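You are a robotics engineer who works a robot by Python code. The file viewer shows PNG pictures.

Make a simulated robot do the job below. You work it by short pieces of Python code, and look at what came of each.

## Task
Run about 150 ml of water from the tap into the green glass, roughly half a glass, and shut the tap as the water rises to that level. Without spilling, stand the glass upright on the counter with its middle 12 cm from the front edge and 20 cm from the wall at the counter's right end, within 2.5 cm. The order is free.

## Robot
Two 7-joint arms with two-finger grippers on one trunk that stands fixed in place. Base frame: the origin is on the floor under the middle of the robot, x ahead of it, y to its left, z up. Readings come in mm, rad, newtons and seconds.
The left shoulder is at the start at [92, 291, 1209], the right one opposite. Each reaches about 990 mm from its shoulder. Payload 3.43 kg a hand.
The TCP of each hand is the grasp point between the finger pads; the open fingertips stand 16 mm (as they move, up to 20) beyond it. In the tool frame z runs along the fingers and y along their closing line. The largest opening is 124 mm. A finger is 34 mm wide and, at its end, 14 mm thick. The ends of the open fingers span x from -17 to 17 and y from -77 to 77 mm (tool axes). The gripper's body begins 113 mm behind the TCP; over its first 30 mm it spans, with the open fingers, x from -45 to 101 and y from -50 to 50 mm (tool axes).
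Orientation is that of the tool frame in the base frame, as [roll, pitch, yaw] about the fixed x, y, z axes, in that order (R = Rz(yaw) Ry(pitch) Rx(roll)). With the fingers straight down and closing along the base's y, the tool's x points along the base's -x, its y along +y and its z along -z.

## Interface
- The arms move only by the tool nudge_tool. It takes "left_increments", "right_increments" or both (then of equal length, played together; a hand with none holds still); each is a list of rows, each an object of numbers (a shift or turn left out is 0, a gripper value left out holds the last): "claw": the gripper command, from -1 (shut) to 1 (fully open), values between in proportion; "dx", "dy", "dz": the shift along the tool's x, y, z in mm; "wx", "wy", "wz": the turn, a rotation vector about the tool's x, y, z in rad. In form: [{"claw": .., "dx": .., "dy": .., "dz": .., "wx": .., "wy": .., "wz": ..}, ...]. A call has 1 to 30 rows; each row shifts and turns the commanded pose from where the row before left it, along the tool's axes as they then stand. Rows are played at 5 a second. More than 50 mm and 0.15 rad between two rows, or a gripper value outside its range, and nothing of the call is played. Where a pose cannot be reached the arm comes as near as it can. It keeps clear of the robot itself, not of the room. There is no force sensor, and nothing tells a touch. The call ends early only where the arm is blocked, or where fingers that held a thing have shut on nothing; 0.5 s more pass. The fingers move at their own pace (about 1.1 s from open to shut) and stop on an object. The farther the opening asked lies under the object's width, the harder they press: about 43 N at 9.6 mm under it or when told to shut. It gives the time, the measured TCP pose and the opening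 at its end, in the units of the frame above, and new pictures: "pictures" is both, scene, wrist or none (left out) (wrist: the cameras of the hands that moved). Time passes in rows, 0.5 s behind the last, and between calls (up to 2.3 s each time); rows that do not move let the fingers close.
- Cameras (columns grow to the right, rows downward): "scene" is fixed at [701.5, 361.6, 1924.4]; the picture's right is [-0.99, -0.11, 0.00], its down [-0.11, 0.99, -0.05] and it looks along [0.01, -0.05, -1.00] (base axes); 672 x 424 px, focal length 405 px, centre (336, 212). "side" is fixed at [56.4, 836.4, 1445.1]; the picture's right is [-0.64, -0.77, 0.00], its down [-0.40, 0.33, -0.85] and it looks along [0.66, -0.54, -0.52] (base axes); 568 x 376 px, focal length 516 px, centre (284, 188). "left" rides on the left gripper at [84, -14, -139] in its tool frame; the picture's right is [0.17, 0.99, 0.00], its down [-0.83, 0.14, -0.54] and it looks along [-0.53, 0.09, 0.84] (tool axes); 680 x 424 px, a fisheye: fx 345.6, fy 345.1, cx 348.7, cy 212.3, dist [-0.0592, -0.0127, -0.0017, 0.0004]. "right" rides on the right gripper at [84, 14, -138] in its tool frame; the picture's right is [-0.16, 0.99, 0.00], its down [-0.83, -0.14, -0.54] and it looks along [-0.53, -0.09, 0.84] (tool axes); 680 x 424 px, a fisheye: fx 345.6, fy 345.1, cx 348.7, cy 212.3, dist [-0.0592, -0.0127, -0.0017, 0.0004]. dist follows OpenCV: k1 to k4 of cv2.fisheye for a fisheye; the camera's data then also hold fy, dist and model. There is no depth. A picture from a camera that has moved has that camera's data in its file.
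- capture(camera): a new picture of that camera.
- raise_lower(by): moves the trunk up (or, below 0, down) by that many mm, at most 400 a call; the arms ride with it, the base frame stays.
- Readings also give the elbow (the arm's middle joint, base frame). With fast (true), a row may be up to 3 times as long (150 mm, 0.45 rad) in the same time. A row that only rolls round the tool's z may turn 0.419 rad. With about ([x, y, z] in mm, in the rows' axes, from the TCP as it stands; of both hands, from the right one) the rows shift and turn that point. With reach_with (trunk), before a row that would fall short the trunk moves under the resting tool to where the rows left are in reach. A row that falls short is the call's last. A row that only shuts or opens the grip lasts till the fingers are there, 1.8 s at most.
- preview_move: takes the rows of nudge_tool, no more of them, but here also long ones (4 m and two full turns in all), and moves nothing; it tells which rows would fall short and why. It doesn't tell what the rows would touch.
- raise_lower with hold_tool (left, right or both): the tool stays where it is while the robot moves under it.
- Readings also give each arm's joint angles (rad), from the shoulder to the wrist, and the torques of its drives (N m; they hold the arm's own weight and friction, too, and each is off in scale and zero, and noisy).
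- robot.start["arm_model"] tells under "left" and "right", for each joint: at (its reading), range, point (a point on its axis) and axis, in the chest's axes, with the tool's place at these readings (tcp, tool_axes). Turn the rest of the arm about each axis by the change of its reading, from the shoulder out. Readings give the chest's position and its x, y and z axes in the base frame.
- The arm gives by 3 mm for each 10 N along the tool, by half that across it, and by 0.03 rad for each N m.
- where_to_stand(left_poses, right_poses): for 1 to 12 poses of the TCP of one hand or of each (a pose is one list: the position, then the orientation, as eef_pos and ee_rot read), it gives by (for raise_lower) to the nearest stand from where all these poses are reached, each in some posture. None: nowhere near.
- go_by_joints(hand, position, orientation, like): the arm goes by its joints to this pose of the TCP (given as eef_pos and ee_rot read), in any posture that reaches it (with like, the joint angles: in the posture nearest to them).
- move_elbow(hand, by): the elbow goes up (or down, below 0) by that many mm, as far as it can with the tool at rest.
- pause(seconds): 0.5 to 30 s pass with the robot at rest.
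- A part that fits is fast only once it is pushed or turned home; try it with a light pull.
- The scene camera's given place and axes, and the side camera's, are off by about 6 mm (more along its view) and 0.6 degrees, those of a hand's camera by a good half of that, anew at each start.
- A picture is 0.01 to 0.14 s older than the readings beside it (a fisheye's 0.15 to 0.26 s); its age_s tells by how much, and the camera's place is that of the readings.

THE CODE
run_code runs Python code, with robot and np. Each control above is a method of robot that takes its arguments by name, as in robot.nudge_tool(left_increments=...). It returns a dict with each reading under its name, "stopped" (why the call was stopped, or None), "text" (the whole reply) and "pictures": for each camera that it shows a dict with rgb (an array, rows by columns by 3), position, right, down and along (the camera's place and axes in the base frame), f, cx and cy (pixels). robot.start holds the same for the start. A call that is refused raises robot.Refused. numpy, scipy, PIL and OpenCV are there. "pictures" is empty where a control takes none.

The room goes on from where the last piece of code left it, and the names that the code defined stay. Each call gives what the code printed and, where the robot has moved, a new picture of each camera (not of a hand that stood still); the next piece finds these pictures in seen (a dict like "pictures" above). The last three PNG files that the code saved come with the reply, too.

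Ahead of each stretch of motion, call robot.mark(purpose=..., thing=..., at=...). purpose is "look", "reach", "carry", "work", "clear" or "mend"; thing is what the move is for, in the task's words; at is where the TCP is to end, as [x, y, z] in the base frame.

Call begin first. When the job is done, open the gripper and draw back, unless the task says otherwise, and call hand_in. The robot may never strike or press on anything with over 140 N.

Request:
begin()

```text
The code runs in /workdir/runs/start0.
clock: 0.0
left_eef_pos: [477.3, 525.6, 1094.7]
left_ee_rot: [3.141, 0.001, 3.141]
left_finger_gap: 123.9
left_joint angles: [0.291, 2.281, 0.305, 1.862, -1.292, 0.628, 2.168]
left_joint torques: [11.98, 19.33, 5.69, -5.77, 0.04, -0.02, 0.0]
left_elbow: [190.6, 578.4, 1446.0]
right_eef_pos: [512.1, -27.9, 1086.1]
right_ee_rot: [3.141, 0.0, -3.139]
right_finger_gap: 124.2
right_joint angles: [2.957, 0.051, -2.049, 1.738, -1.002, 0.733, -3.011]
right_joint torques: [20.5, 6.5, 5.96, -6.95, -0.1, -0.23, -0.08]
right_elbow: [367.6, -281.9, 1478.8]
trunk travel left (down, up): [-362.0, 228.0]
chest position: [74.8, -0.7, 1219.6]
chest axes: [[0.8408, 0.0003, -0.5413], [-0.0004, 1.0, 0.0], [0.5413, 0.0002, 0.8408]]
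at 0 s; pictures: scene, right, left, side
```

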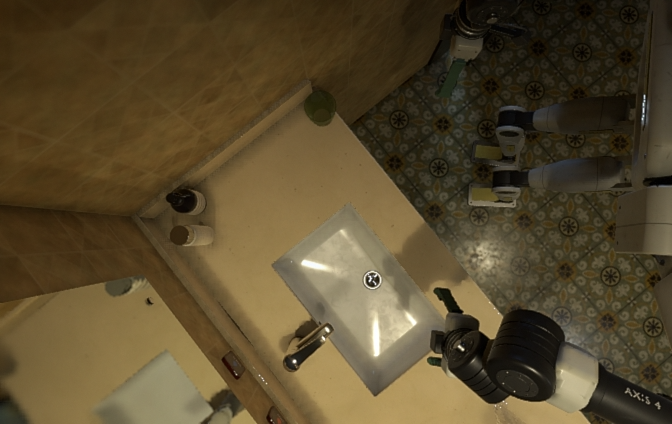

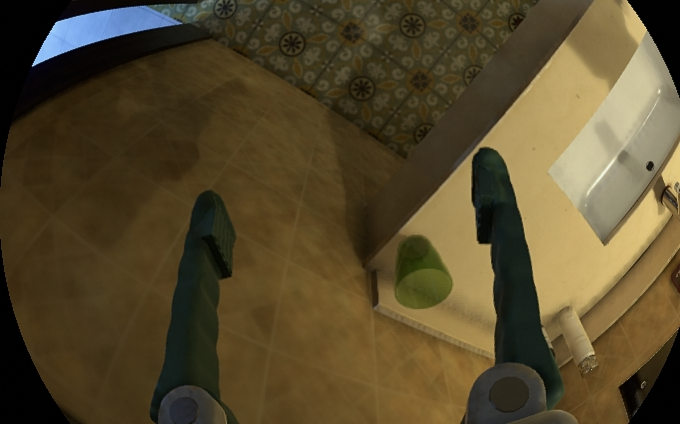

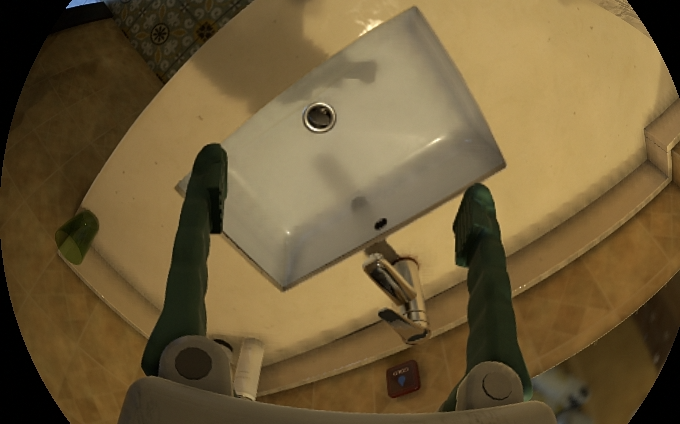

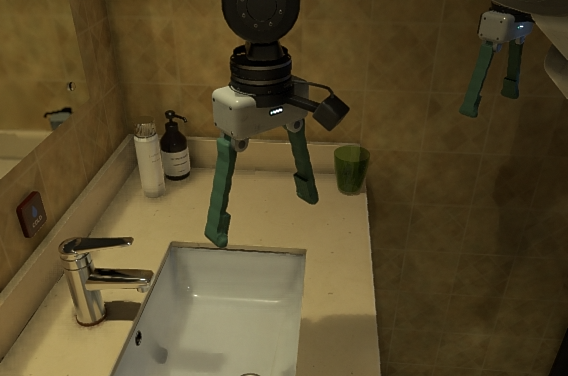

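```python
import cv2, json
from PIL import Image
S=robot.start
print(S.keys())
for k,v in S.items():
    if k not in('pictures','text'): print(k,v)
P=S['pictures']
for k,p in P.items():
    print(k,{a:(b if a!='rgb' else b.shape) for a,b in p.items()})
def crop(p,box,s,name,gain=1.0):
    im=p['rgb'] if isinstance(p,dict) else p
    x0,y0,x1,y1=box
    c=im[y0:y1,x0:x1].astype(float)
    c=255*np.clip(c/255*gain,0,1)**0.8
    c=cv2.resize(c.astype(np.uint8),None,fx=s,fy=s,interpolation=cv2.INTER_CUBIC)
    Image.fromarray(c).save(name)
    return c
crop(P['scene'],(0,0,672,424),2,'a.png',1.3)
crop(P['side'],(0,0,568,376),2.4,'b.png',1.3)
crop(P['left'],(0,0,680,424),2,'c.png',1.3)
```

```text
dict_keys(['stopped', 'text', 'clock', 'left_eef_pos', 'left_ee_rot', 'left_finger_gap', 'left_joint angles', 'left_joint torques', 'left_elbow', 'right_eef_pos', 'right_ee_rot', 'right_finger_gap', 'right_joint angles', 'right_joint torques', 'right_elbow', 'trunk travel left (down, up)', 'chest position', 'chest axes', 'pictures', 'arm_model'])
stopped None
clock 0.0
left_eef_pos [477.3, 525.6, 1094.7]
left_ee_rot [3.141, 0.001, 3.141]
left_finger_gap 123.9
left_joint angles [0.291, 2.281, 0.305, 1.862, -1.292, 0.628, 2.168]
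left_joint torques [11.98, 19.33, 5.69, -5.77, 0.04, -0.02, 0.0]
left_elbow [190.6, 578.4, 1446.0]
right_eef_pos [512.1, -27.9, 1086.1]
right_ee_rot [3.141, 0.0, -3.139]
right_finger_gap 124.2
right_joint angles [2.957, 0.051, -2.049, 1.738, -1.002, 0.733, -3.011]
right_joint torques [20.5, 6.5, 5.96, -6.95, -0.1, -0.23, -0.08]
right_elbow [367.6, -281.9, 1478.8]
trunk travel left (down, up) [-362.0, 228.0]
chest position [74.8, -0.7, 1219.6]
chest axes [[0.8408, 0.0003, -0.5413], [-0.0004, 1.0, 0.0], [0.5413, 0.0002, 0.8408]]
arm_model {'left': {'at': [0.29095, 2.28115, 0.30561, 1.86192, -1.29102, 0.62745, 2.16752], 'range': [[-1.15192, 2.96706], [-0.40143, 2.56563], [-2.56563, 2.56563], [0.03491, 2.51327], [-1.46608, 1.46608], [-2.00713, 2.00713], [-3.00197, 3.00197]], 'point': [[20.0, 216.1, 0.0], [20.0, 291.0, 0.0], [-1.6, 378.5, 72.1], [-24.7, 576.4, 256.2], [215.5, 486.4, 360.2], [272.9, 525.4, 319.9], [302.7, 525.4, 273.7]], 'axis': [[0.0, -1.0, 0.0], [0.958, 0.0, 0.2868], [0.187, -0.7581, -0.6248], [0.4956, 0.6219, -0.6063], [-0.0643, -0.6698, -0.7397], [-0.6957, 0.5615, -0.448], [-0.5414, 0.0, 0.8408]], 'slides': [False, False, False, False, False, False, False], 'tcp': [405.5, 525.4, 113.9], 'tool_axes': [[-0.8408, -0.0004, -0.5414], [-0.0004, 1.0, -0.0002], [0.5414, 0.0, -0.8408]]}, 'right': {'at': [2.95729, 0.05009, -2.04867, 1.73765, -1.00234, 0.73269, -3.00999], 'range': [[-1.15192, 2.96706], [-0.40143, 2.56563], [-2.56563, 2.56563], [0.03491, 2.51327], [-1.46608, 1.46608], [-2.00713, 2.00713], [-3.00197, 3.00197]], 'point': [[20.0, -216.0, 0.0], [20.0, -291.0, 0.0], [41.1, -296.7, 113.3], [105.2, -281.7, 376.5], [229.9, -35.9, 351.6], [306.9, -28.8, 330.3], [336.8, -28.8, 284.0]], 'axis': [[0.0, -1.0, 0.0], [0.9831, 0.0, -0.1832], [0.183, -0.05, 0.9818], [-0.8687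, 0.4594, 0.1853], [0.2569, 0.0979, 0.9615], [-0.1106, 0.9913, -0.0714], [0.542, 0.0, -0.8404]], 'slides': [False, False, False, False, False, False, False], 'tcp': [439.7, -28.8, 124.4], 'tool_axes': [[-0.8404, -0.0004, -0.542], [-0.0003, 1.0, -0.0003], [0.542, 0.0, -0.8404]]}}
scene {'position': array([ 701.5,  361.6, 1924.4]), 'right': array([-0.994 , -0.1093,  0.    ]), 'down': array([-0.1092,  0.9925, -0.0548]), 'along': array([ 0.006 , -0.0545, -0.9985]), 'f': 404.7, 'cx': 336.0, 'cy': 212.0, 'age_s': 0.02, 'rgb': (424, 672, 3)}
right {'position': array([ 429. ,  -15.2, 1225.5]), 'right': array([0.1646, 0.9863, 0.0017]), 'down': array([ 0.8304, -0.1395,  0.5394]), 'along': array([ 0.5322, -0.0874, -0.8421]), 'f': 345.6, 'cx': 348.7, 'cy': 212.3, 'fy': 345.1, 'dist': array([-0.0592, -0.0127, -0.0017,  0.0004]), 'model': 'fisheye', 'age_s': 0.247, 'rgb': (424, 680, 3)}
left {'position': array([ 392.2,  512.5, 1232.9]), 'right': array([-1.659e-01,  9.861e-01,  4.000e-04]), 'down': array([0.8304, 0.1394, 0.5395]), 'along': array([ 0.532 ,  0.0899, -0.842 ]), 'f': 345.6, 'cx': 348.7, 'cy': 212.3, 'fy': 345.1, 'dist': array([-0.0592, -0.0127, -0.0017,  0.0004]), 'model': 'fisheye', 'age_s': 0.172, 'rgb': (424, 680, 3)}
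side {'position': array([  56.4,  836.4, 1445.1]), 'right': array([-0.6388, -0.7694,  0.    ]), 'down': array([-0.4023,  0.3341, -0.8524]), 'along': array([ 0.6558, -0.5445, -0.5229]), 'f': 516.5, 'cx': 284.0, 'cy': 188.0, 'age_s': 0.027, 'rgb': (376, 568, 3)}
at 0 s; pictures: a.png, b.png, c.png
```

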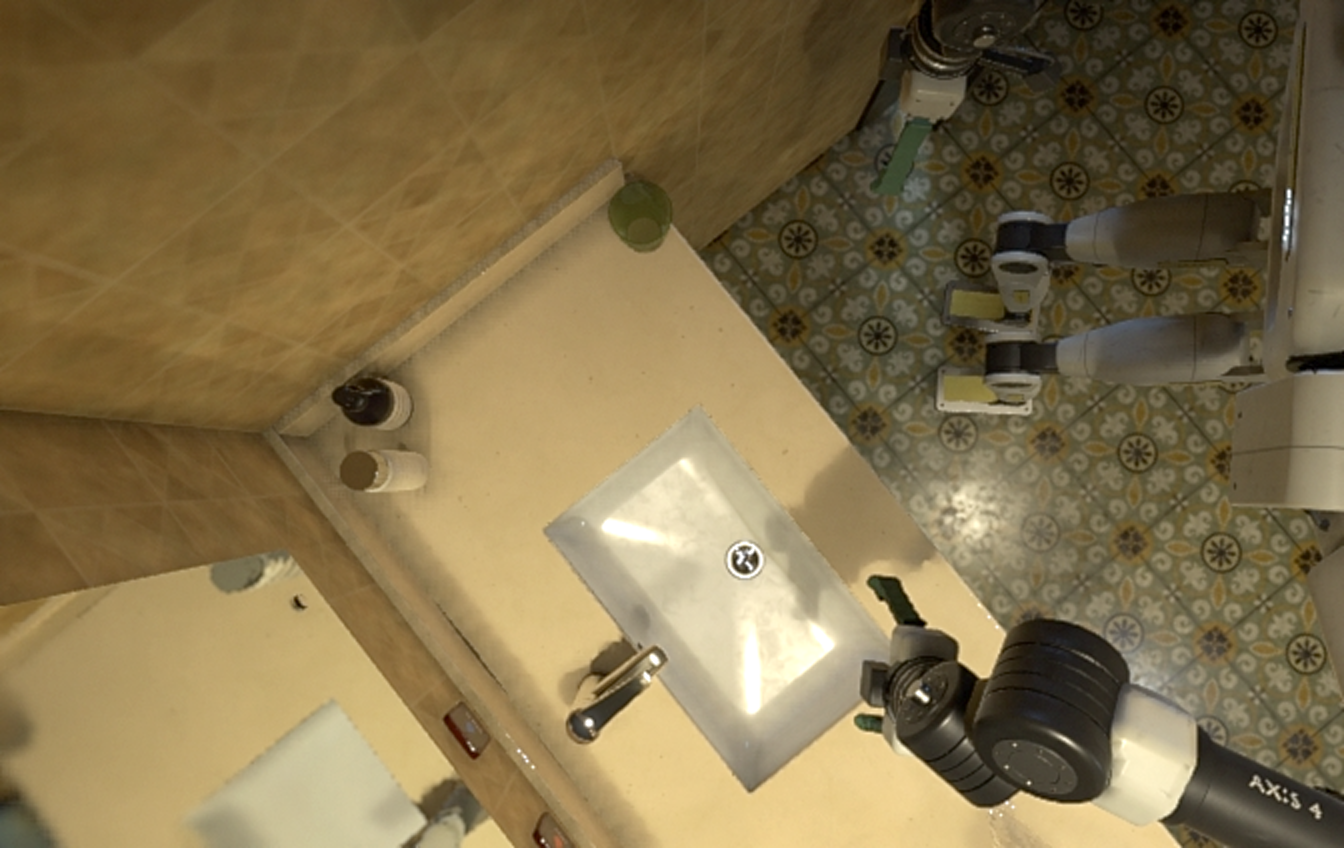

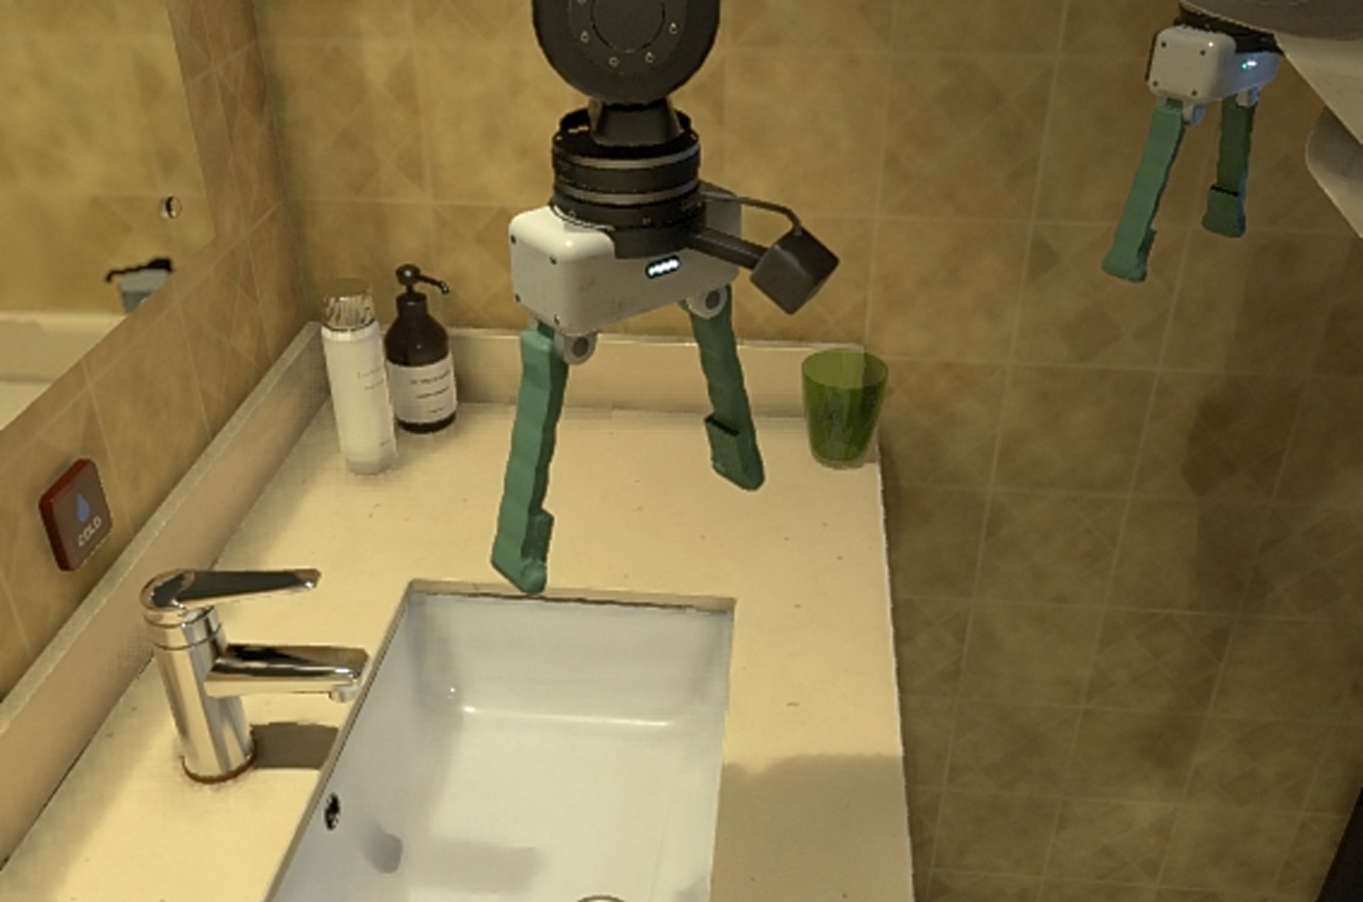

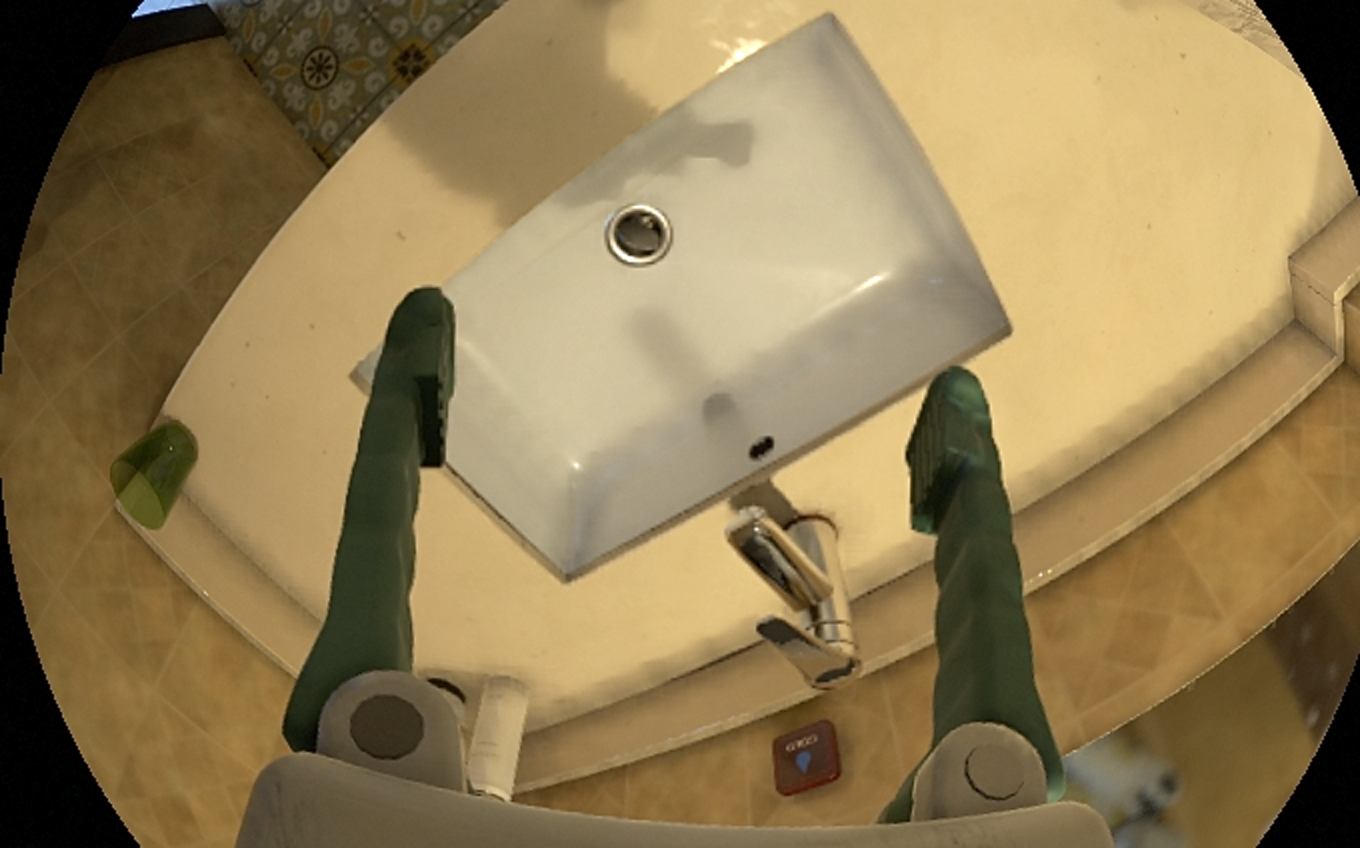

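```python
from scipy.spatial.transform import Rotation as Rot
from scipy.optimize import least_squares
np.set_printoptions(precision=3,suppress=True,linewidth=160)
def camR(p): return np.array([p['right'],p['down'],p['along']],float).T
def ray(p,uv):
    u,v=uv
    if p.get('model')=='fisheye':
        x=(u-p['cx'])/p['f']; y=(v-p['cy'])/p['fy']; td=np.hypot(x,y); k=p['dist']; t=td
        for _ in range(30):
            f=t*(1+k[0]*t**2+k[1]*t**4+k[2]*t**6+k[3]*t**8)-td
            df=1+3*k[0]*t**2+5*k[1]*t**4+7*k[2]*t**6+9*k[3]*t**8
            t-=f/df
        d=np.array([np.sin(t)*x/max(td,1e-9),np.sin(t)*y/max(td,1e-9),np.cos(t)])
    else:
        d=np.array([(u-p['cx'])/p['f'],(v-p['cy'])/p['f'],1.]); d/=np.linalg.norm(d)
    d=camR(p)@d
    return np.array(p['position'],float),d/np.linalg.norm(d)
def proj(p,X):
    X=np.atleast_2d(np.array(X,float)); c=(X-p['position'])@np.linalg.inv(camR(p)).T
    if p.get('model')=='fisheye':
        r=np.hypot(c[:,0],c[:,1]); t=np.arctan2(r,c[:,2]); k=p['dist']
        td=t*(1+k[0]*t**2+k[1]*t**4+k[2]*t**6+k[3]*t**8)
        o=np.c_[p['cx']+p['f']*td*c[:,0]/np.maximum(r,1e-9),p['cy']+p['fy']*td*c[:,1]/np.maximum(r,1e-9)]
    else:
        o=np.c_[p['cx']+p['f']*c[:,0]/c[:,2],p['cy']+p['f']*c[:,1]/c[:,2]]
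    return o
def tri(obs):
    A=np.zeros((3,3));b=np.zeros(3);R=[ray(p,uv) for p,uv in obs]
    for o,d in R:
        M=np.eye(3)-np.outer(d,d);A+=M;b+=M@o
    X=np.linalg.solve(A,b)
    return X,[round(float(np.linalg.norm(np.cross(X-o,d))),1) for o,d in R]
def onz(p,uv,z):
    o,d=ray(p,uv); return o+d*(z-o[2])/d[2]
def avg(cam,n=6):
    ps=[]
    for i in range(n):
        r=robot.capture(camera=cam); ps.append(r['pictures'][cam])
    p=dict(ps[-1]); p['rgb']=np.mean([q['rgb'].astype(float) for q in ps],0)
    return p
r=robot.capture(camera='scene'); print(r['text'])
A0={c:avg(c) for c in ['scene','side','left','right']}
def zoom(p,box,s,name,gain=1.3,pts=None,lines=None,grid=10):
    im=p['rgb'] if isinstance(p,dict) else p
    x0,y0,x1,y1=box
    c=im[y0:y1,x0:x1].astype(np.float32)
    c=cv2.resize(c,None,fx=s,fy=s,interpolation=cv2.INTER_CUBIC)
    c=np.ascontiguousarray((255*np.clip(c/255*gain,0,1)**0.8).astype(np.uint8))
    T=lambda u,v:(int(round((u-x0+.5)*s)),int(round((v-y0+.5)*s)))
    if grid:
        for u in range((x0//grid+1)*grid,x1,grid):
            a=T(u,y0)[0]; cv2.line(c,(a,0),(a,8),(255,255,255),1); cv2.putText(c,str(u),(a-12,20),0,.38,(255,255,255),1)
        for v in range((y0//grid+1)*grid,y1,grid):
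            a=T(x0,v)[1]; cv2.line(c,(0,a),(8,a),(255,255,255),1); cv2.putText(c,str(v),(10,a+4),0,.38,(255,255,255),1)
        for u in range((x0//grid+1)*grid,x1,grid):
            for v in range((y0//grid+1)*grid,y1,grid):
                cv2.circle(c,T(u,v),1,(0,255,255),-1)
    if pts is not None:
        for u,v in pts: cv2.circle(c,T(u,v),2,(255,0,0),-1)
    if lines is not None:
        for L in lines:
            for a,b in zip(L[:-1],L[1:]): cv2.line(c,T(*a),T(*b),(255,0,255),1,cv2.LINE_AA)
    if name: Image.fromarray(c).save(name)
    return c
print(robot.capture(camera='scene')['text'])
zoom(A0['side'],(300,125,400,215),10,'a.png')
zoom(A0['side'],(40,220,190,340),8,'b.png')
zoom(A0['right'],(350,215,480,335),8,'c.png')
```

```text
taken
taken
at 0 s; pictures: a.png, b.png, c.png
```

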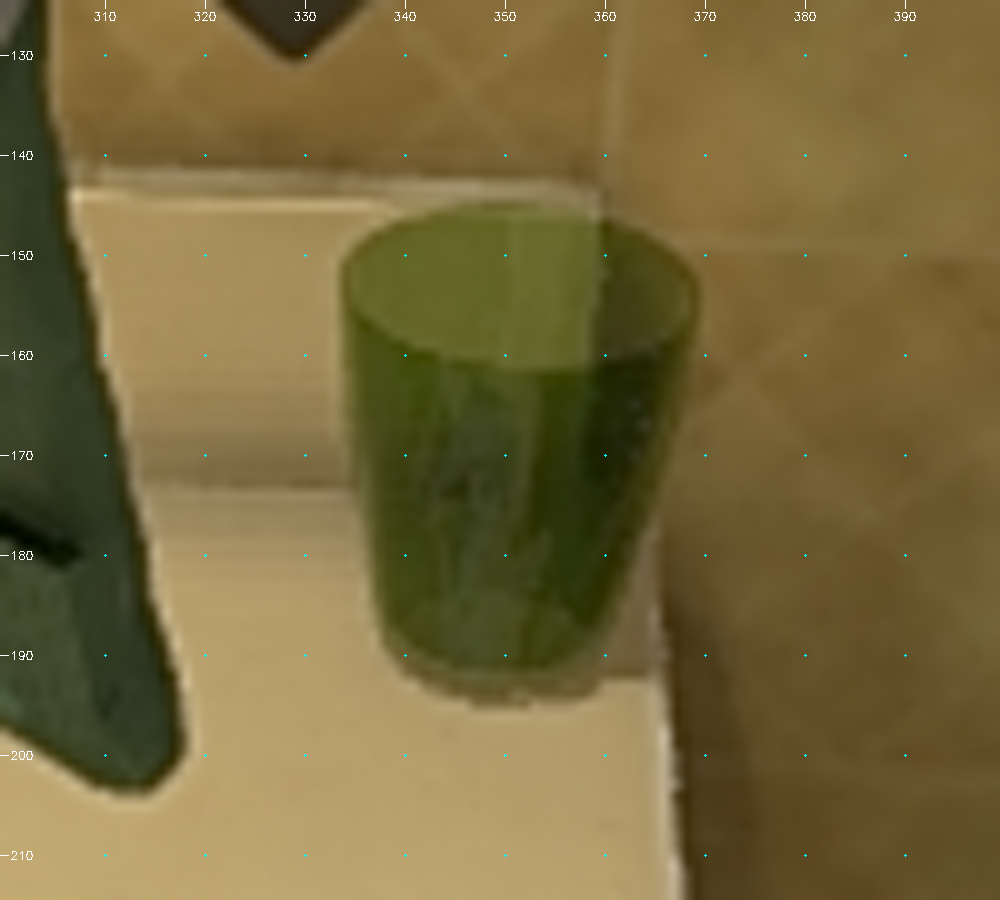

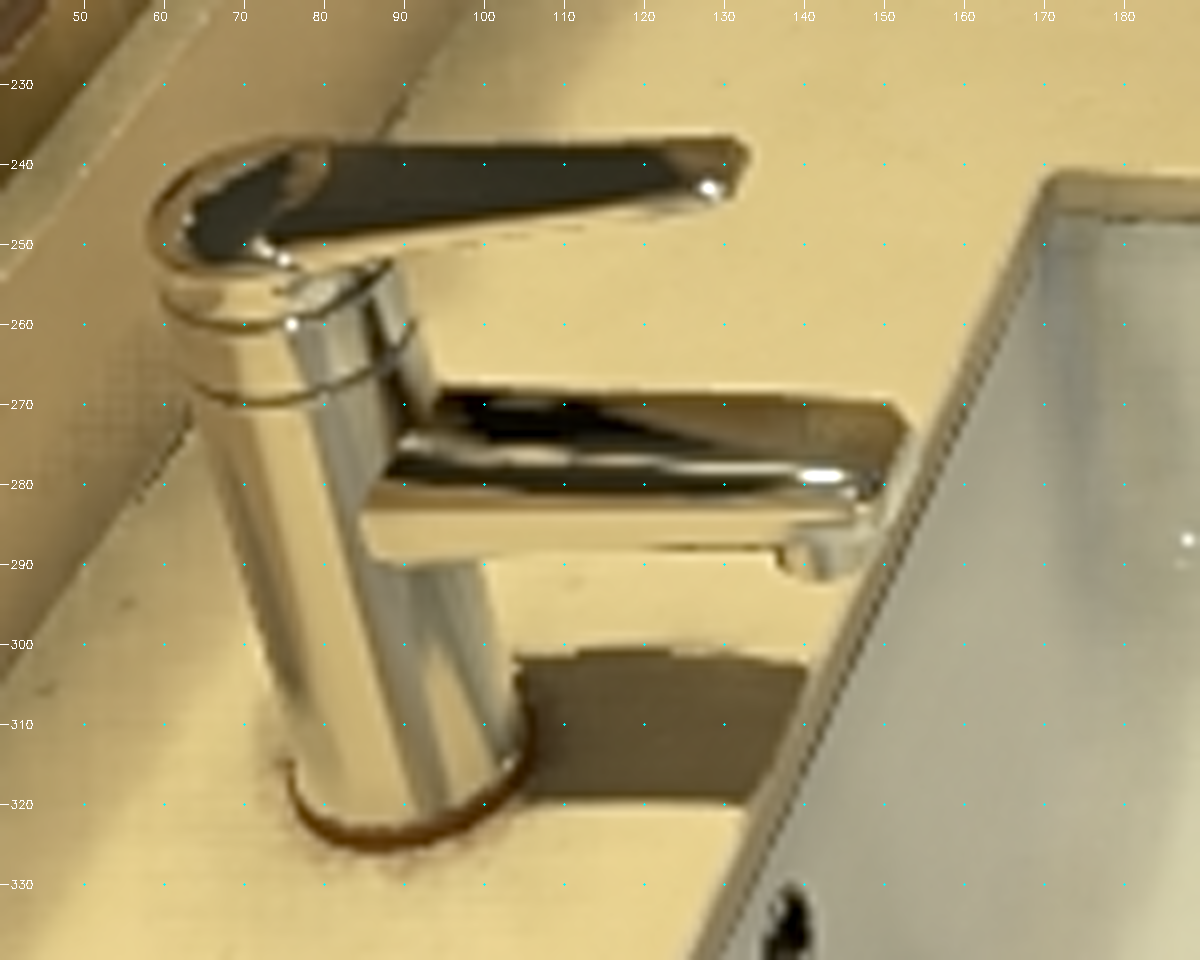

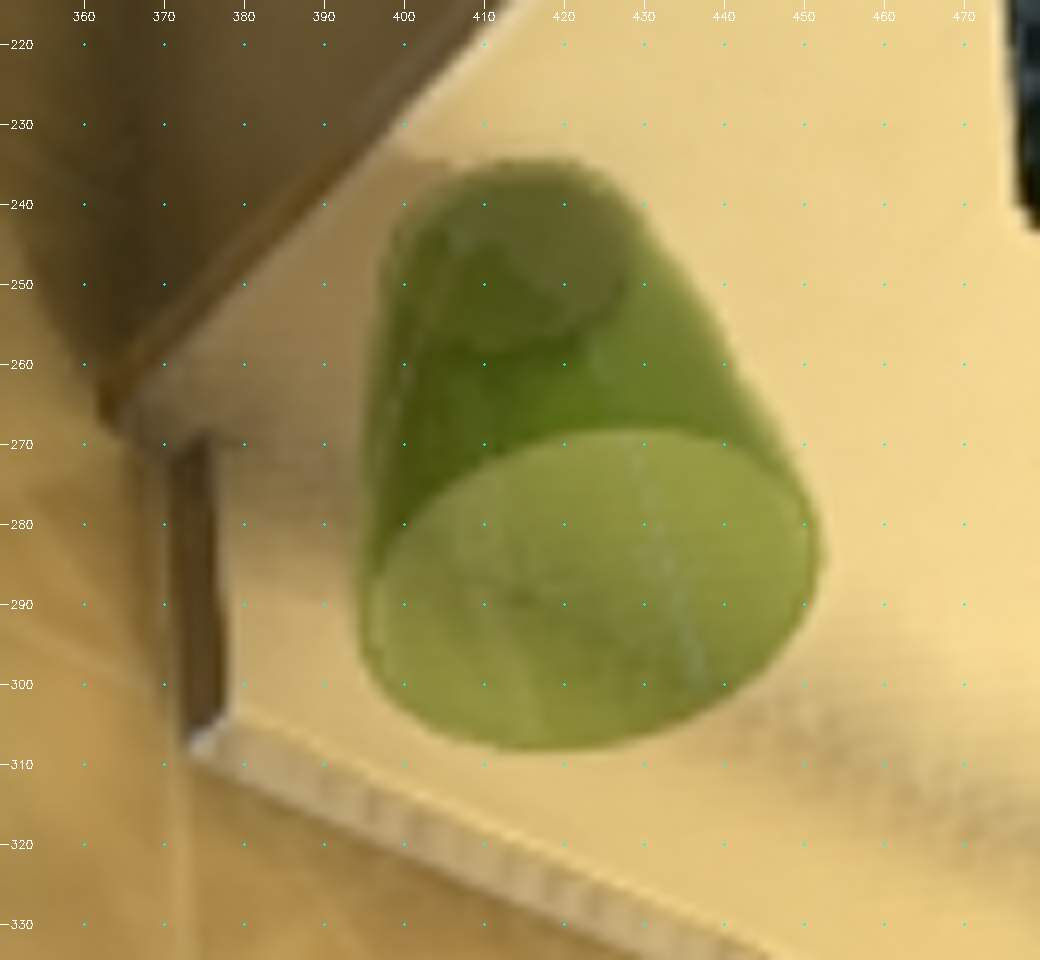

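```python
zoom(A0['scene'],(260,190,460,410),5,'a.png',1.1)
zoom(A0['left'],(340,205,470,360),7,'b.png')
zoom(A0['scene'],(280,65,380,145),10,'c.png')
```

```text
at 0 s; pictures: a.png, b.png, c.png
```

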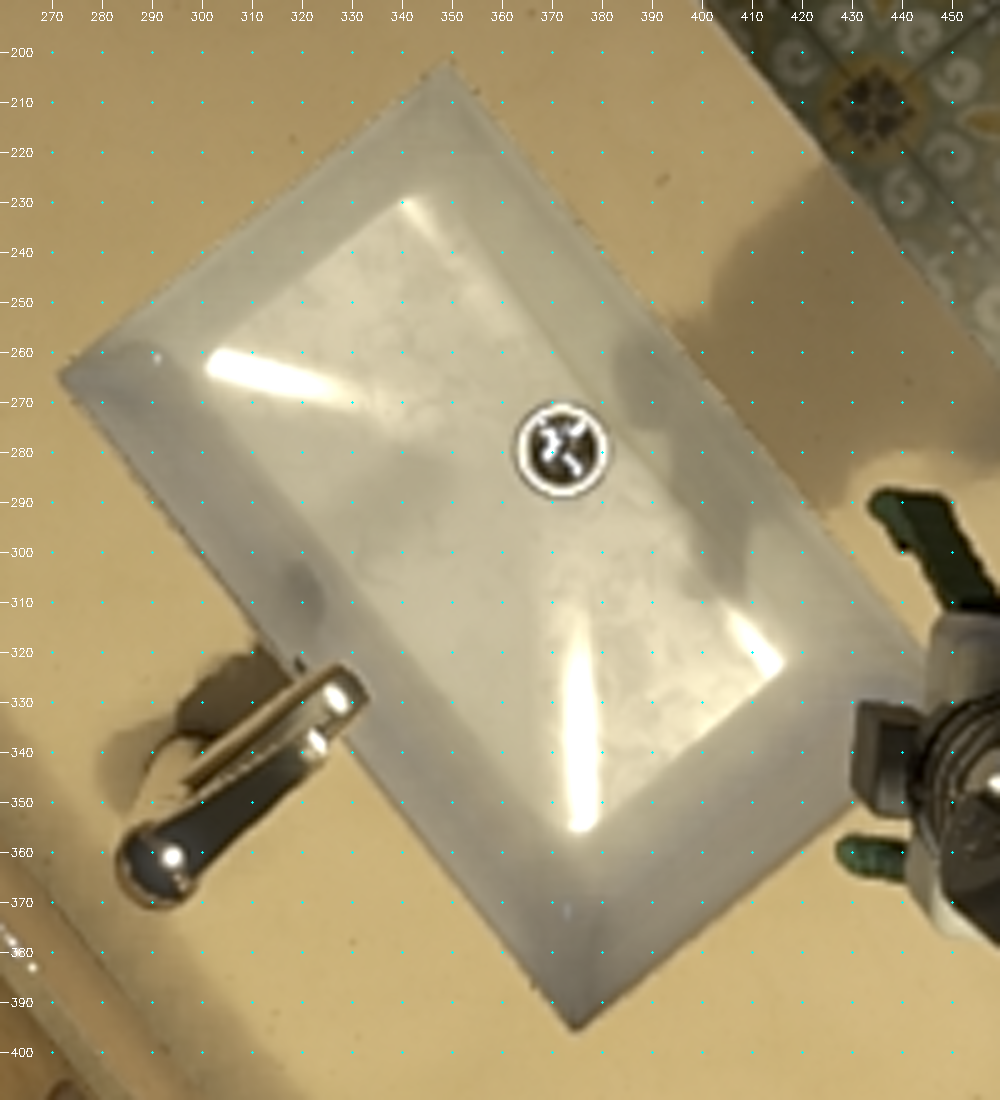

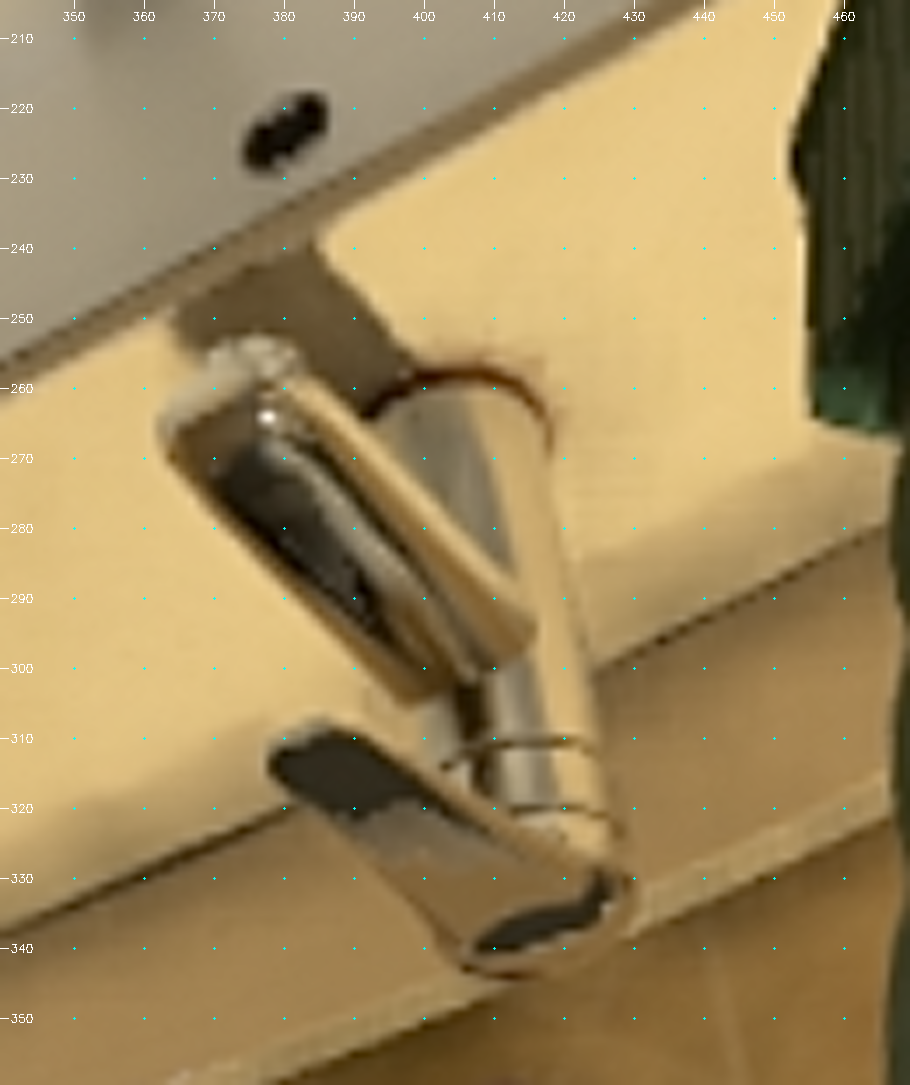

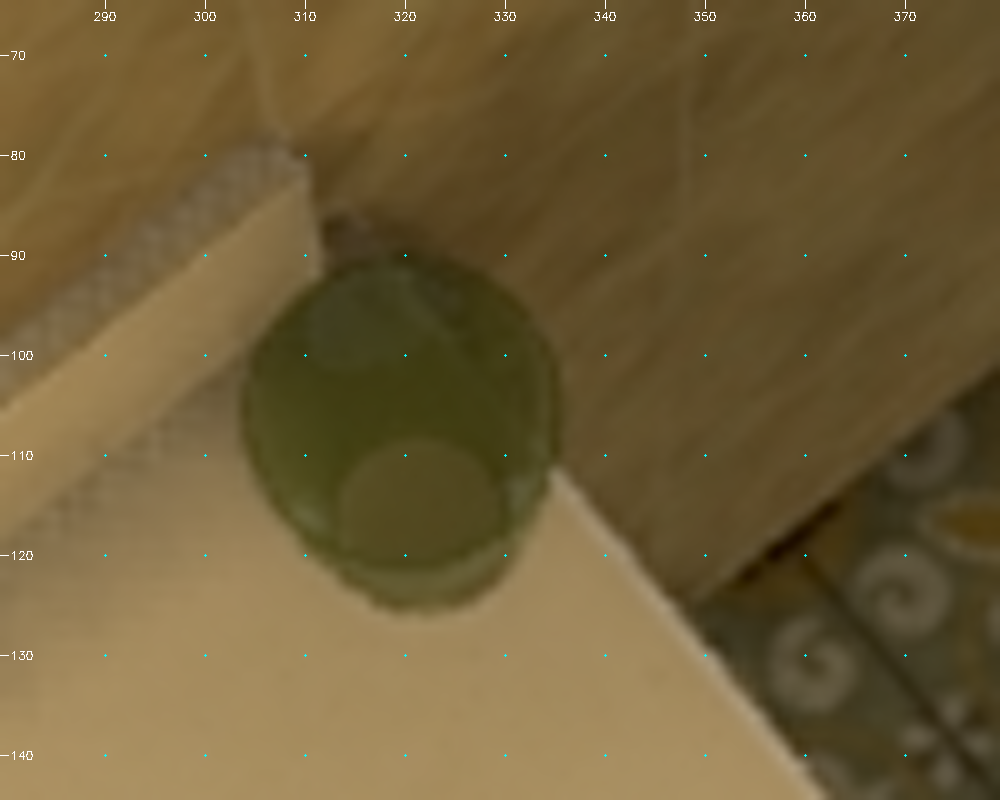

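```python
zoom(A0['right'],(530,130,680,290),7,'a.png',1.1)
zoom(A0['side'],(110,95,390,376),4,'b.png',grid=20)
a=zoom(A0['left'],(160,160,220,220),7,None);b=zoom(A0['left'],(255,255,315,315),7,None);c=zoom(A0['left'],(470,135,530,195),7,None)
d=zoom(A0['left'],(385,0,445,60),7,None);e=zoom(A0['left'],(45,205,105,265),7,None);f=zoom(A0['left'],(290,90,350,150),7,None)
Image.fromarray(np.vstack([np.hstack([a,b,c]),np.hstack([d,e,f])])).save('c.png')
```

```text
at 0 s; pictures: a.png, b.png, c.png
```

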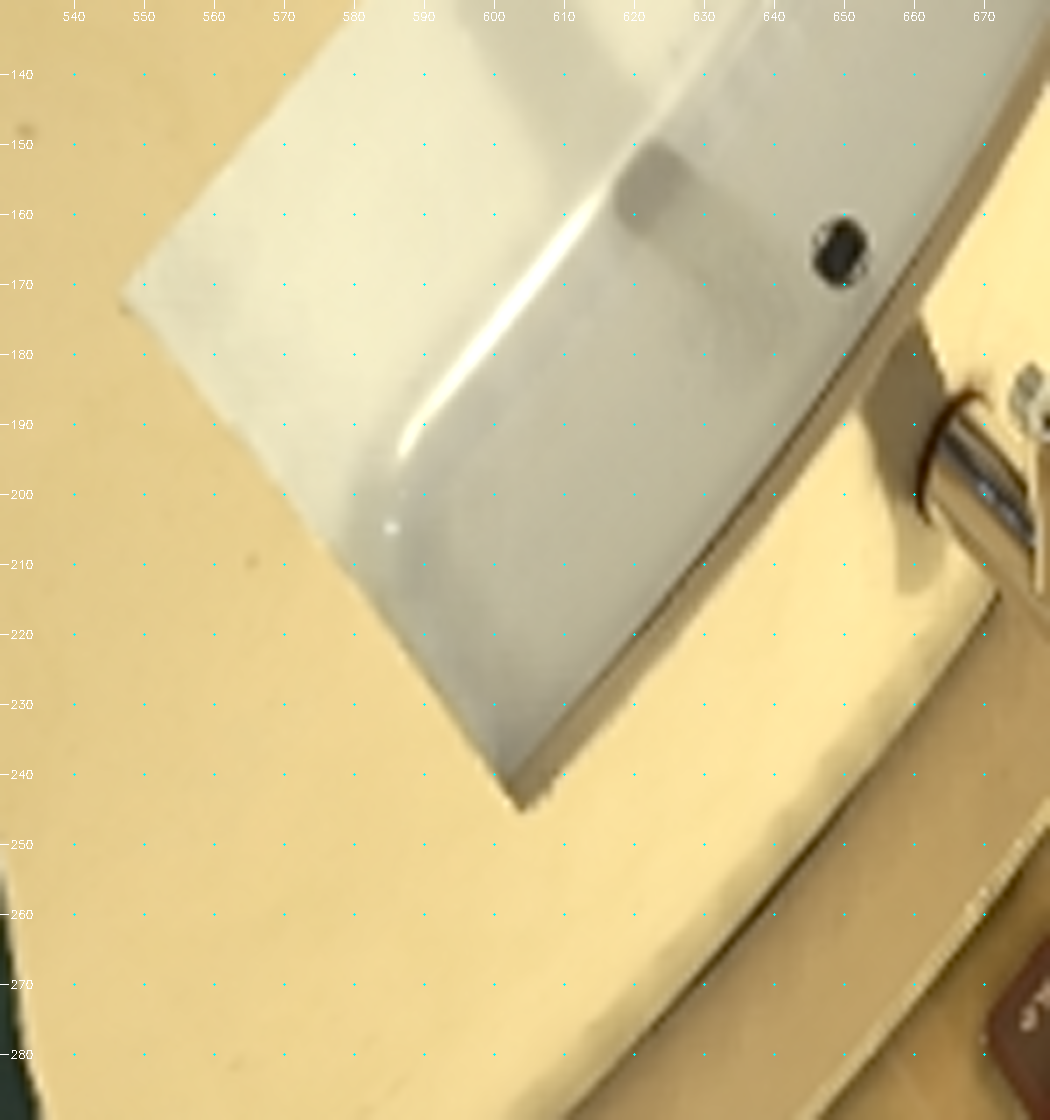

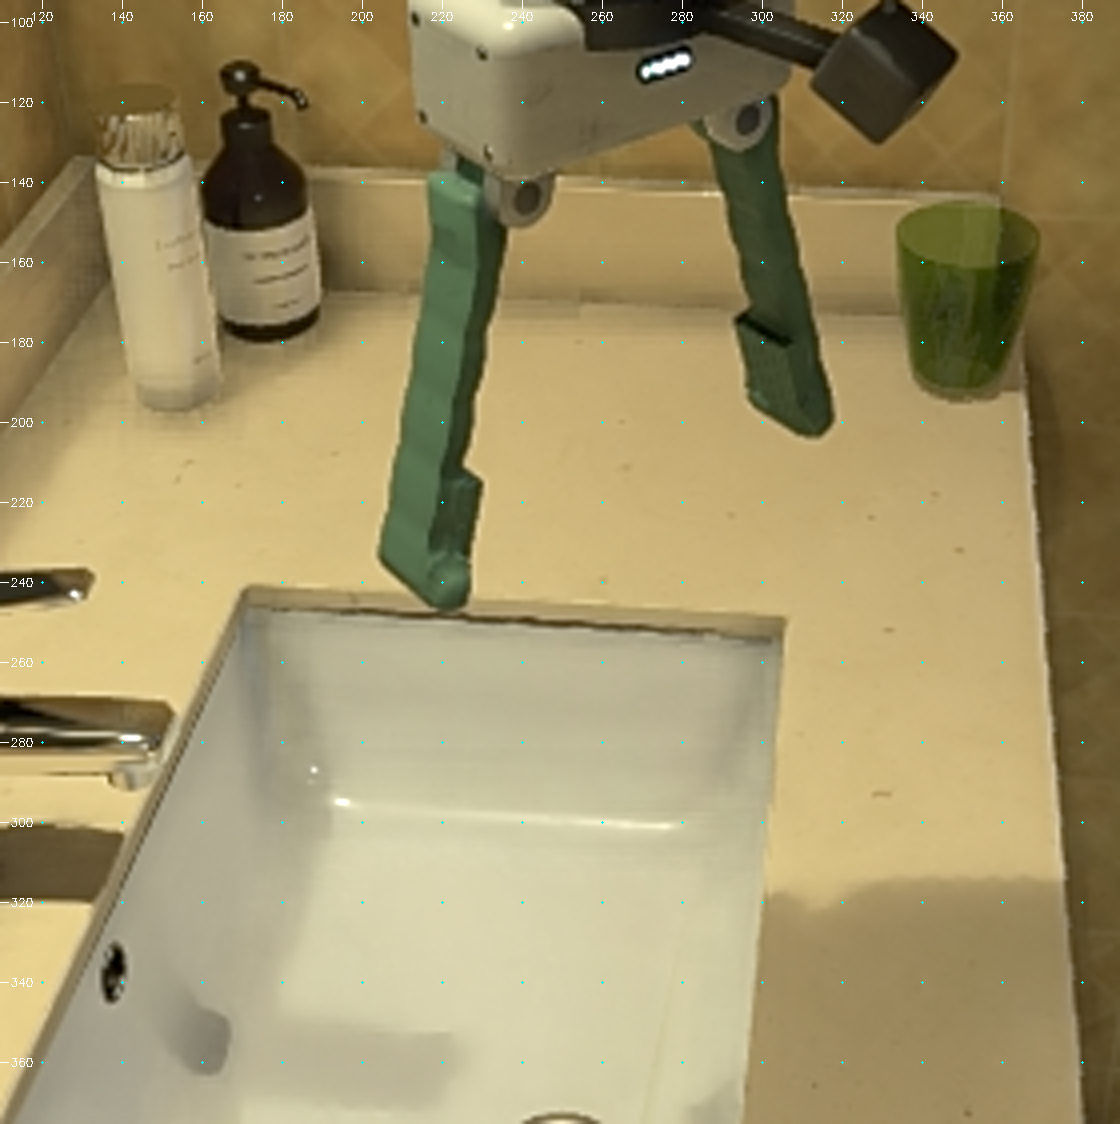

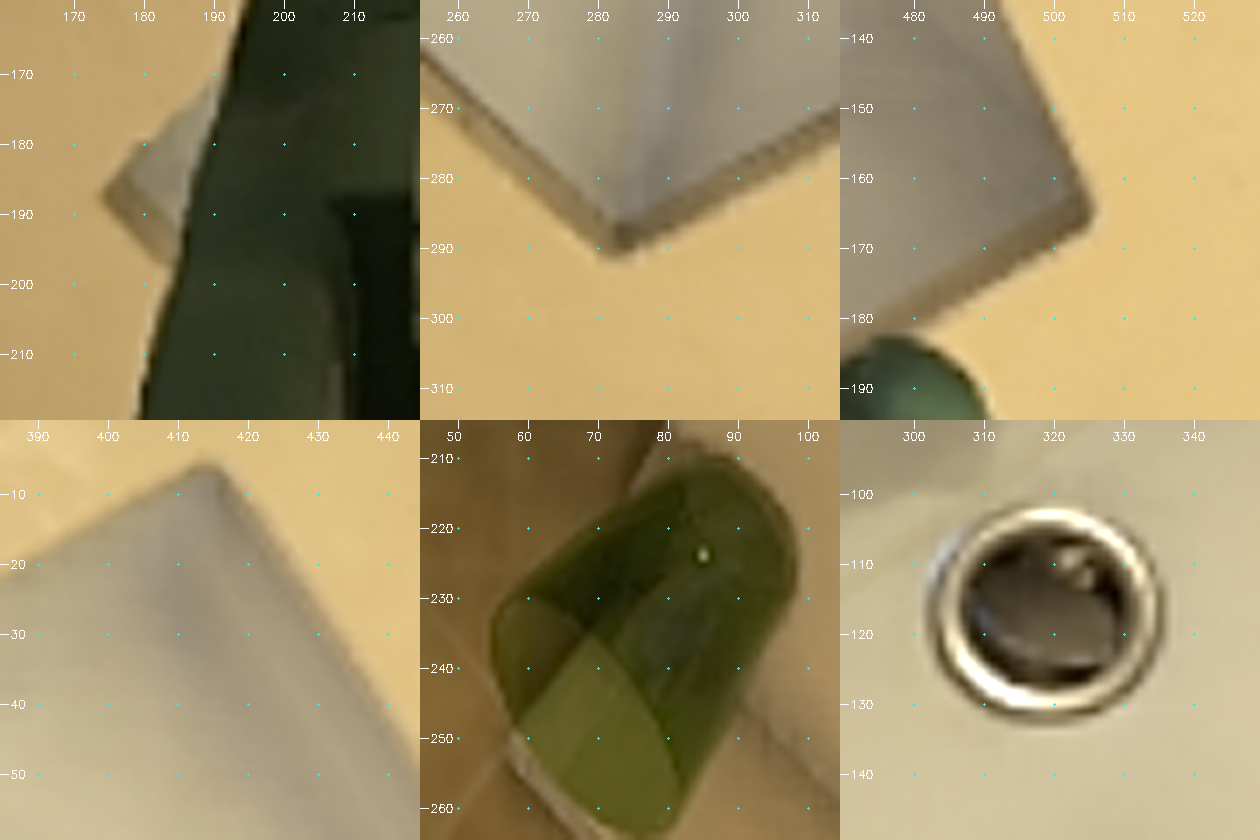

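```python
OBS={
'bFR':dict(scene=(348.3,202),side=(305.8,249),left=(173.6,187.6),right=(546.5,172.5)),
'bBR':dict(scene=(271,264.5),side=(170.7,240.8),left=(282.5,292.3),right=(604,245.7)),
'bBL':dict(scene=(374.7,396),left=(506.8,166.5)),
'drain':dict(scene=(372,279.5),left=(318.7,117.3)),
'overflow':dict(side=(137.8,337.5),left=(380.2,223.3),right=(649.4,165.6)),
'rim':dict(scene=(319.7,105.5),side=(351.5,153.1),right=(423.5,288.4),left=(68.4,247.2)),
'splash':dict(scene=(307.3,77.6),side=(359.5,142.7),right=(372.7,308.5)),
'speck':dict(scene=(392.2,225.4),side=(329.8,292.8),left=(200.3,117.3)),
'tip':dict(scene=(324.3,337.5),side=(132,240.5),left=(381,309.5)),
}
for k,o in OBS.items(): print(k,*tri([(A0[c],uv) for c,uv in o.items()]))
def corr(p,e):
    q=dict(p); R=camR(p); U,_,Vt=np.linalg.svd(R); R=U@Vt
    q['position']=np.array(p['position'])+R@e[:3]
    R2=R@Rot.from_rotvec(e[3:]).as_matrix(); q['right'],q['down'],q['along']=R2.T
    return q
cams=['scene','side','left','right']
sig={'scene':[4,4,7,.007,.007,.007],'side':[4,4,7,.007,.007,.007],'left':[2.3,2.3,3.5,.0045,.0045,.0045],'right':[2.3,2.3,3.5,.0045,.0045,.0045]}
names=list(OBS)
def res(x):
    E={c:x[6*i:6*i+6] for i,c in enumerate(cams)}; X=x[24:].reshape(-1,3); r=[]
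    Q={c:corr(A0[c],E[c]) for c in cams}
    for c in cams: r+=list(E[c]/sig[c])
    for n,Xn in zip(names,X):
        for c,uv in OBS[n].items(): r+=list((proj(Q[c],Xn)[0]-uv)/0.6)
    D=dict(zip(names,X))
    for n in['bBR','bBL','speck']: r.append((D[n][2]-D['bFR'][2])/0.7)
    return np.array(r)
x0=np.r_[np.zeros(24),np.ravel([tri([(A0[c],uv) for c,uv in OBS[n].items()])[0] for n in names])]
s=least_squares(res,x0,x_scale='jac'); print(s.cost)
E={c:s.x[6*i:6*i+6] for i,c in enumerate(cams)}; print(E)
PT=dict(zip(names,s.x[24:].reshape(-1,3)))
for n in names: print(n,PT[n])
Q={c:corr(A0[c],E[c]) for c in cams}
```

```text
bFR [677.628 267.027 784.494] [0.8, 4.4, 2.1, 6.4]
bBR [874.04  466.386 787.356] [1.6, 2.5, 2.5, 5.8]
bBL [548.819 787.51  790.038] [2.3, 2.3]
drain [574.177 489.927 649.186] [0.1, 0.1]
overflow [717.254 624.777 743.009] [3.1, 3.0, 4.9]
rim [782.032  33.212 883.85 ] [1.6, 3.3, 5.8, 5.3]
splash [823.46  -42.73  874.072] [1.5, 3.3, 4.5]
speck [548.077 320.81  785.446] [1.5, 1.5, 3.0]
tip [702.902 606.429 953.216] [0.7, 1.3, 1.5]
7.6588379336121335
{'scene': array([-1.302,  0.431, -1.468,  0.002, -0.004, -0.001]), 'side': array([-0.663,  0.793,  6.113,  0.002, -0.002, -0.   ]), 'left': array([ 0.086,  1.439, -4.161, -0.001, -0.   , -0.003]), 'right': array([-0.399, -1.895,  2.333,  0.003, -0.004, -0.001])}
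bFR [680.649 265.256 782.978]
bBR [879.419 466.093 783.133]
bBL [552.425 791.497 783.024]
drain [578.84  489.085 639.401]
overflow [720.068 624.443 739.562]
rim [786.088  31.284 882.183]
splash [829.918 -45.843 868.189]
speck [552.821 319.023 783.102]
tip [707.065 606.722 952.842]
at 0 s; pictures: none, as the robot has not moved
```

```python
ZC=783.5
ang=np.radians(45.2)
V=np.array([np.cos(ang),np.sin(ang),0]); U=np.array([-np.sin(ang),np.cos(ang),0]); Z=np.array([0,0,1.])
O=np.zeros(3)
def tc(X): X=np.array(X)-O; return np.stack([X@U,X@V,X@Z],-1)
for c,l in dict(scene=[(335.5,111),(362.3,144.5),(398,190),(459.5,263)],side=[(365.5,185),(368.2,214.5),(375.2,315),(380.3,375)],right=[(413,214.5),(398.5,230.5),(364,265)]).items():
    for uv in l: print('edge',c,tc(onz(Q[c],uv,ZC)))
for c,l in dict(scene=[(280,118),(311.5,92)],side=[(320,173.3),(200,167.5),(270,170.5)],right=[(376.5,268.5)]).items():
    for uv in l: print('splash foot',c,tc(onz(Q[c],uv,ZC)))
for c,l in dict(scene=[(280,98.5),(307.3,77.6),(131.5,216.5)],side=[(320,141.3),(200,136.5),(130,133.5)],right=[(372.7,308.5),(429,334.5)]).items():
    for uv in l: print('splash top at wall',c,tc(onz(Q[c],uv,868.2)))
print('wall floor',tc(onz(Q['scene'],(349,125),0)),tc(onz(Q['scene'],(379.5,101.5),0)),tc(onz(Q['right'],(405,158),0)),tc(onz(Q['right'],(215,38),0)))
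for n in names: print(n,tc(PT[n]))
```

```text
edge scene [-523.163  533.947  783.5  ]
edge scene [-399.485  535.38   783.5  ]
edge scene [-234.708  538.848  783.5  ]
edge scene [ 32.514 535.103 783.5  ]
edge side [-559.79   534.216  783.5  ]
edge side [-430.586  533.689  783.5  ]
edge side [-119.375  536.234  783.5  ]
edge side [  6.957 535.862 783.5  ]
edge right [-489.856  534.232  783.5  ]
edge right [-526.009  535.043  783.5  ]
edge right [-614.743  533.472  783.5  ]
splash foot scene [-607.242  670.5    783.5  ]
splash foot scene [-609.767  552.818  783.5  ]
splash foot side [-607.876  647.792  783.5  ]
splash foot side [-610.373  961.101  783.5  ]
splash foot side [-610.903  777.051  783.5  ]
splash foot right [-608.967  555.809  783.5  ]
splash top at wall scene [-621.535  643.834  868.2  ]
splash top at wall scene [-620.212  551.867  868.2  ]
splash top at wall scene [-619.587 1142.297  868.2  ]
splash top at wall side [-620.482  651.184  868.2  ]
splash top at wall side [-620.8    956.145  868.2  ]
splash top at wall side [-622.152 1139.779  868.2  ]
splash top at wall right [-621.519  552.067  868.2  ]
splash top at wall right [-623.955  678.622  868.2  ]
wall floor [-620.693  376.623    0.   ] [-617.639  189.286    0.   ] [-620.718  771.981    0.   ] [-617.283  -95.13     0.   ]
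bFR [-296.06   667.827  782.978]
bBR [-295.585  950.395  783.133]
bBL [165.731 950.881 783.024]
drain [-66.102 754.911 639.401]
overflow [-70.936 950.471 739.562]
rim [-535.742  576.103  882.183]
splash [-621.188  552.259  868.189]
speck [-167.471  615.906  783.102]
tip [-74.196 928.734 952.842]
at 0 s; pictures: none, as the robot has not moved
```

```python
O=-621*U+534.5*V
def fc(u,v=None,z=None):
    if v is None: a=np.array(u,float); return O+a[...,0:1]*U+a[...,1:2]*V+a[...,2:3]*Z
    return O+u*U+v*V+z*Z
def circ(c,r,n=48,ax=None):
    t=np.linspace(0,2*np.pi,n+1)[:,None]
    if ax is None: a,b=U,V
    else:
        a=np.cross(ax,[1,0.3,0.1]);a/=np.linalg.norm(a);b=np.cross(ax,a)
    return np.array(c)+r*(np.cos(t)*a+np.sin(t)*b)
G=PT['rim'].copy(); G[2]=ZC
print('glass',tc(G),G)
prof=[(0,24),(10,27.5),(30,32),(50,35.5),(75,38.8),(98.7,40.5)]
ims=[]
for c,box in dict(side=(315,135,385,205),right=(385,228,470,313),scene=(295,82,345,132),left=(42,203,112,273)).items():
    L=[proj(Q[c],circ(G+Z*h,r)) for h,r in prof]
    im=zoom(Q[c],box,600/(box[2]-box[0]),None,1.6,lines=L); ims.append(cv2.resize(im,(600,600)))
Image.fromarray(np.vstack([np.hstack(ims[:2]),np.hstack(ims[2:])])).save('a.png')
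T={'aer':dict(side=(142.5,289),left=(375.5,256),right=(677,185)),
'captop':dict(side=(72,244),left=(417,337),scene=(291.3,362.8)),
'spoutend_top':dict(side=(151,276.5),left=(369.5,264.5),scene=(330.5,326)),
}
for k,o in T.items():
    X,e=tri([(Q[c],uv) for c,uv in o.items()]); print(k,tc(X),X,e)
print('base',tc(onz(Q['side'],(91.2,314),ZC)),tc(onz(Q['left'],(404,268),ZC)))
for n in names: print(n,tc(PT[n]))
for h in['left','right']: print(h,tc(S[h+'_eef_pos']),tc(S[h+'_elbow']))
print('shoulders',tc([92,291,1209]),tc([92,-291,1209]))
```

```text
glass [ 85.258  41.603 783.5  ] [786.088  31.284 783.5  ]
aer [551.889 387.96  859.353] [699.036 605.853 859.353] [2.0, 3.0, 2.0]
captop [546.778 495.26  938.922] [778.27  678.388 938.922] [0.8, 1.1, 0.7]
spoutend_top [545.964 375.64  881.508] [694.559 592.936 881.508] [1.6, 1.0, 1.2]
base [543.924 495.499 783.5  ] [546.064 495.033 783.5  ]
bFR [324.94  133.327 782.978]
bBR [325.415 415.895 783.133]
bBL [786.731 416.381 783.024]
drain [554.898 220.411 639.401]
overflow [550.064 415.971 739.562]
rim [ 85.258  41.603 882.183]
splash [ -0.188  17.759 868.189]
speck [453.529  81.406 783.102]
tip [546.804 394.234 952.842]
left [ 652.678  174.772 1094.7  ] [ 893.316   10.219 1446.   ]
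right [ 237.97  -193.454 1086.1  ] [ 161.525 -475.504 1478.8  ]
shoulders [ 760.768 -263.189 1209.   ] [ 350.671 -676.159 1209.   ]
at 0 s; pictures: a.png
```

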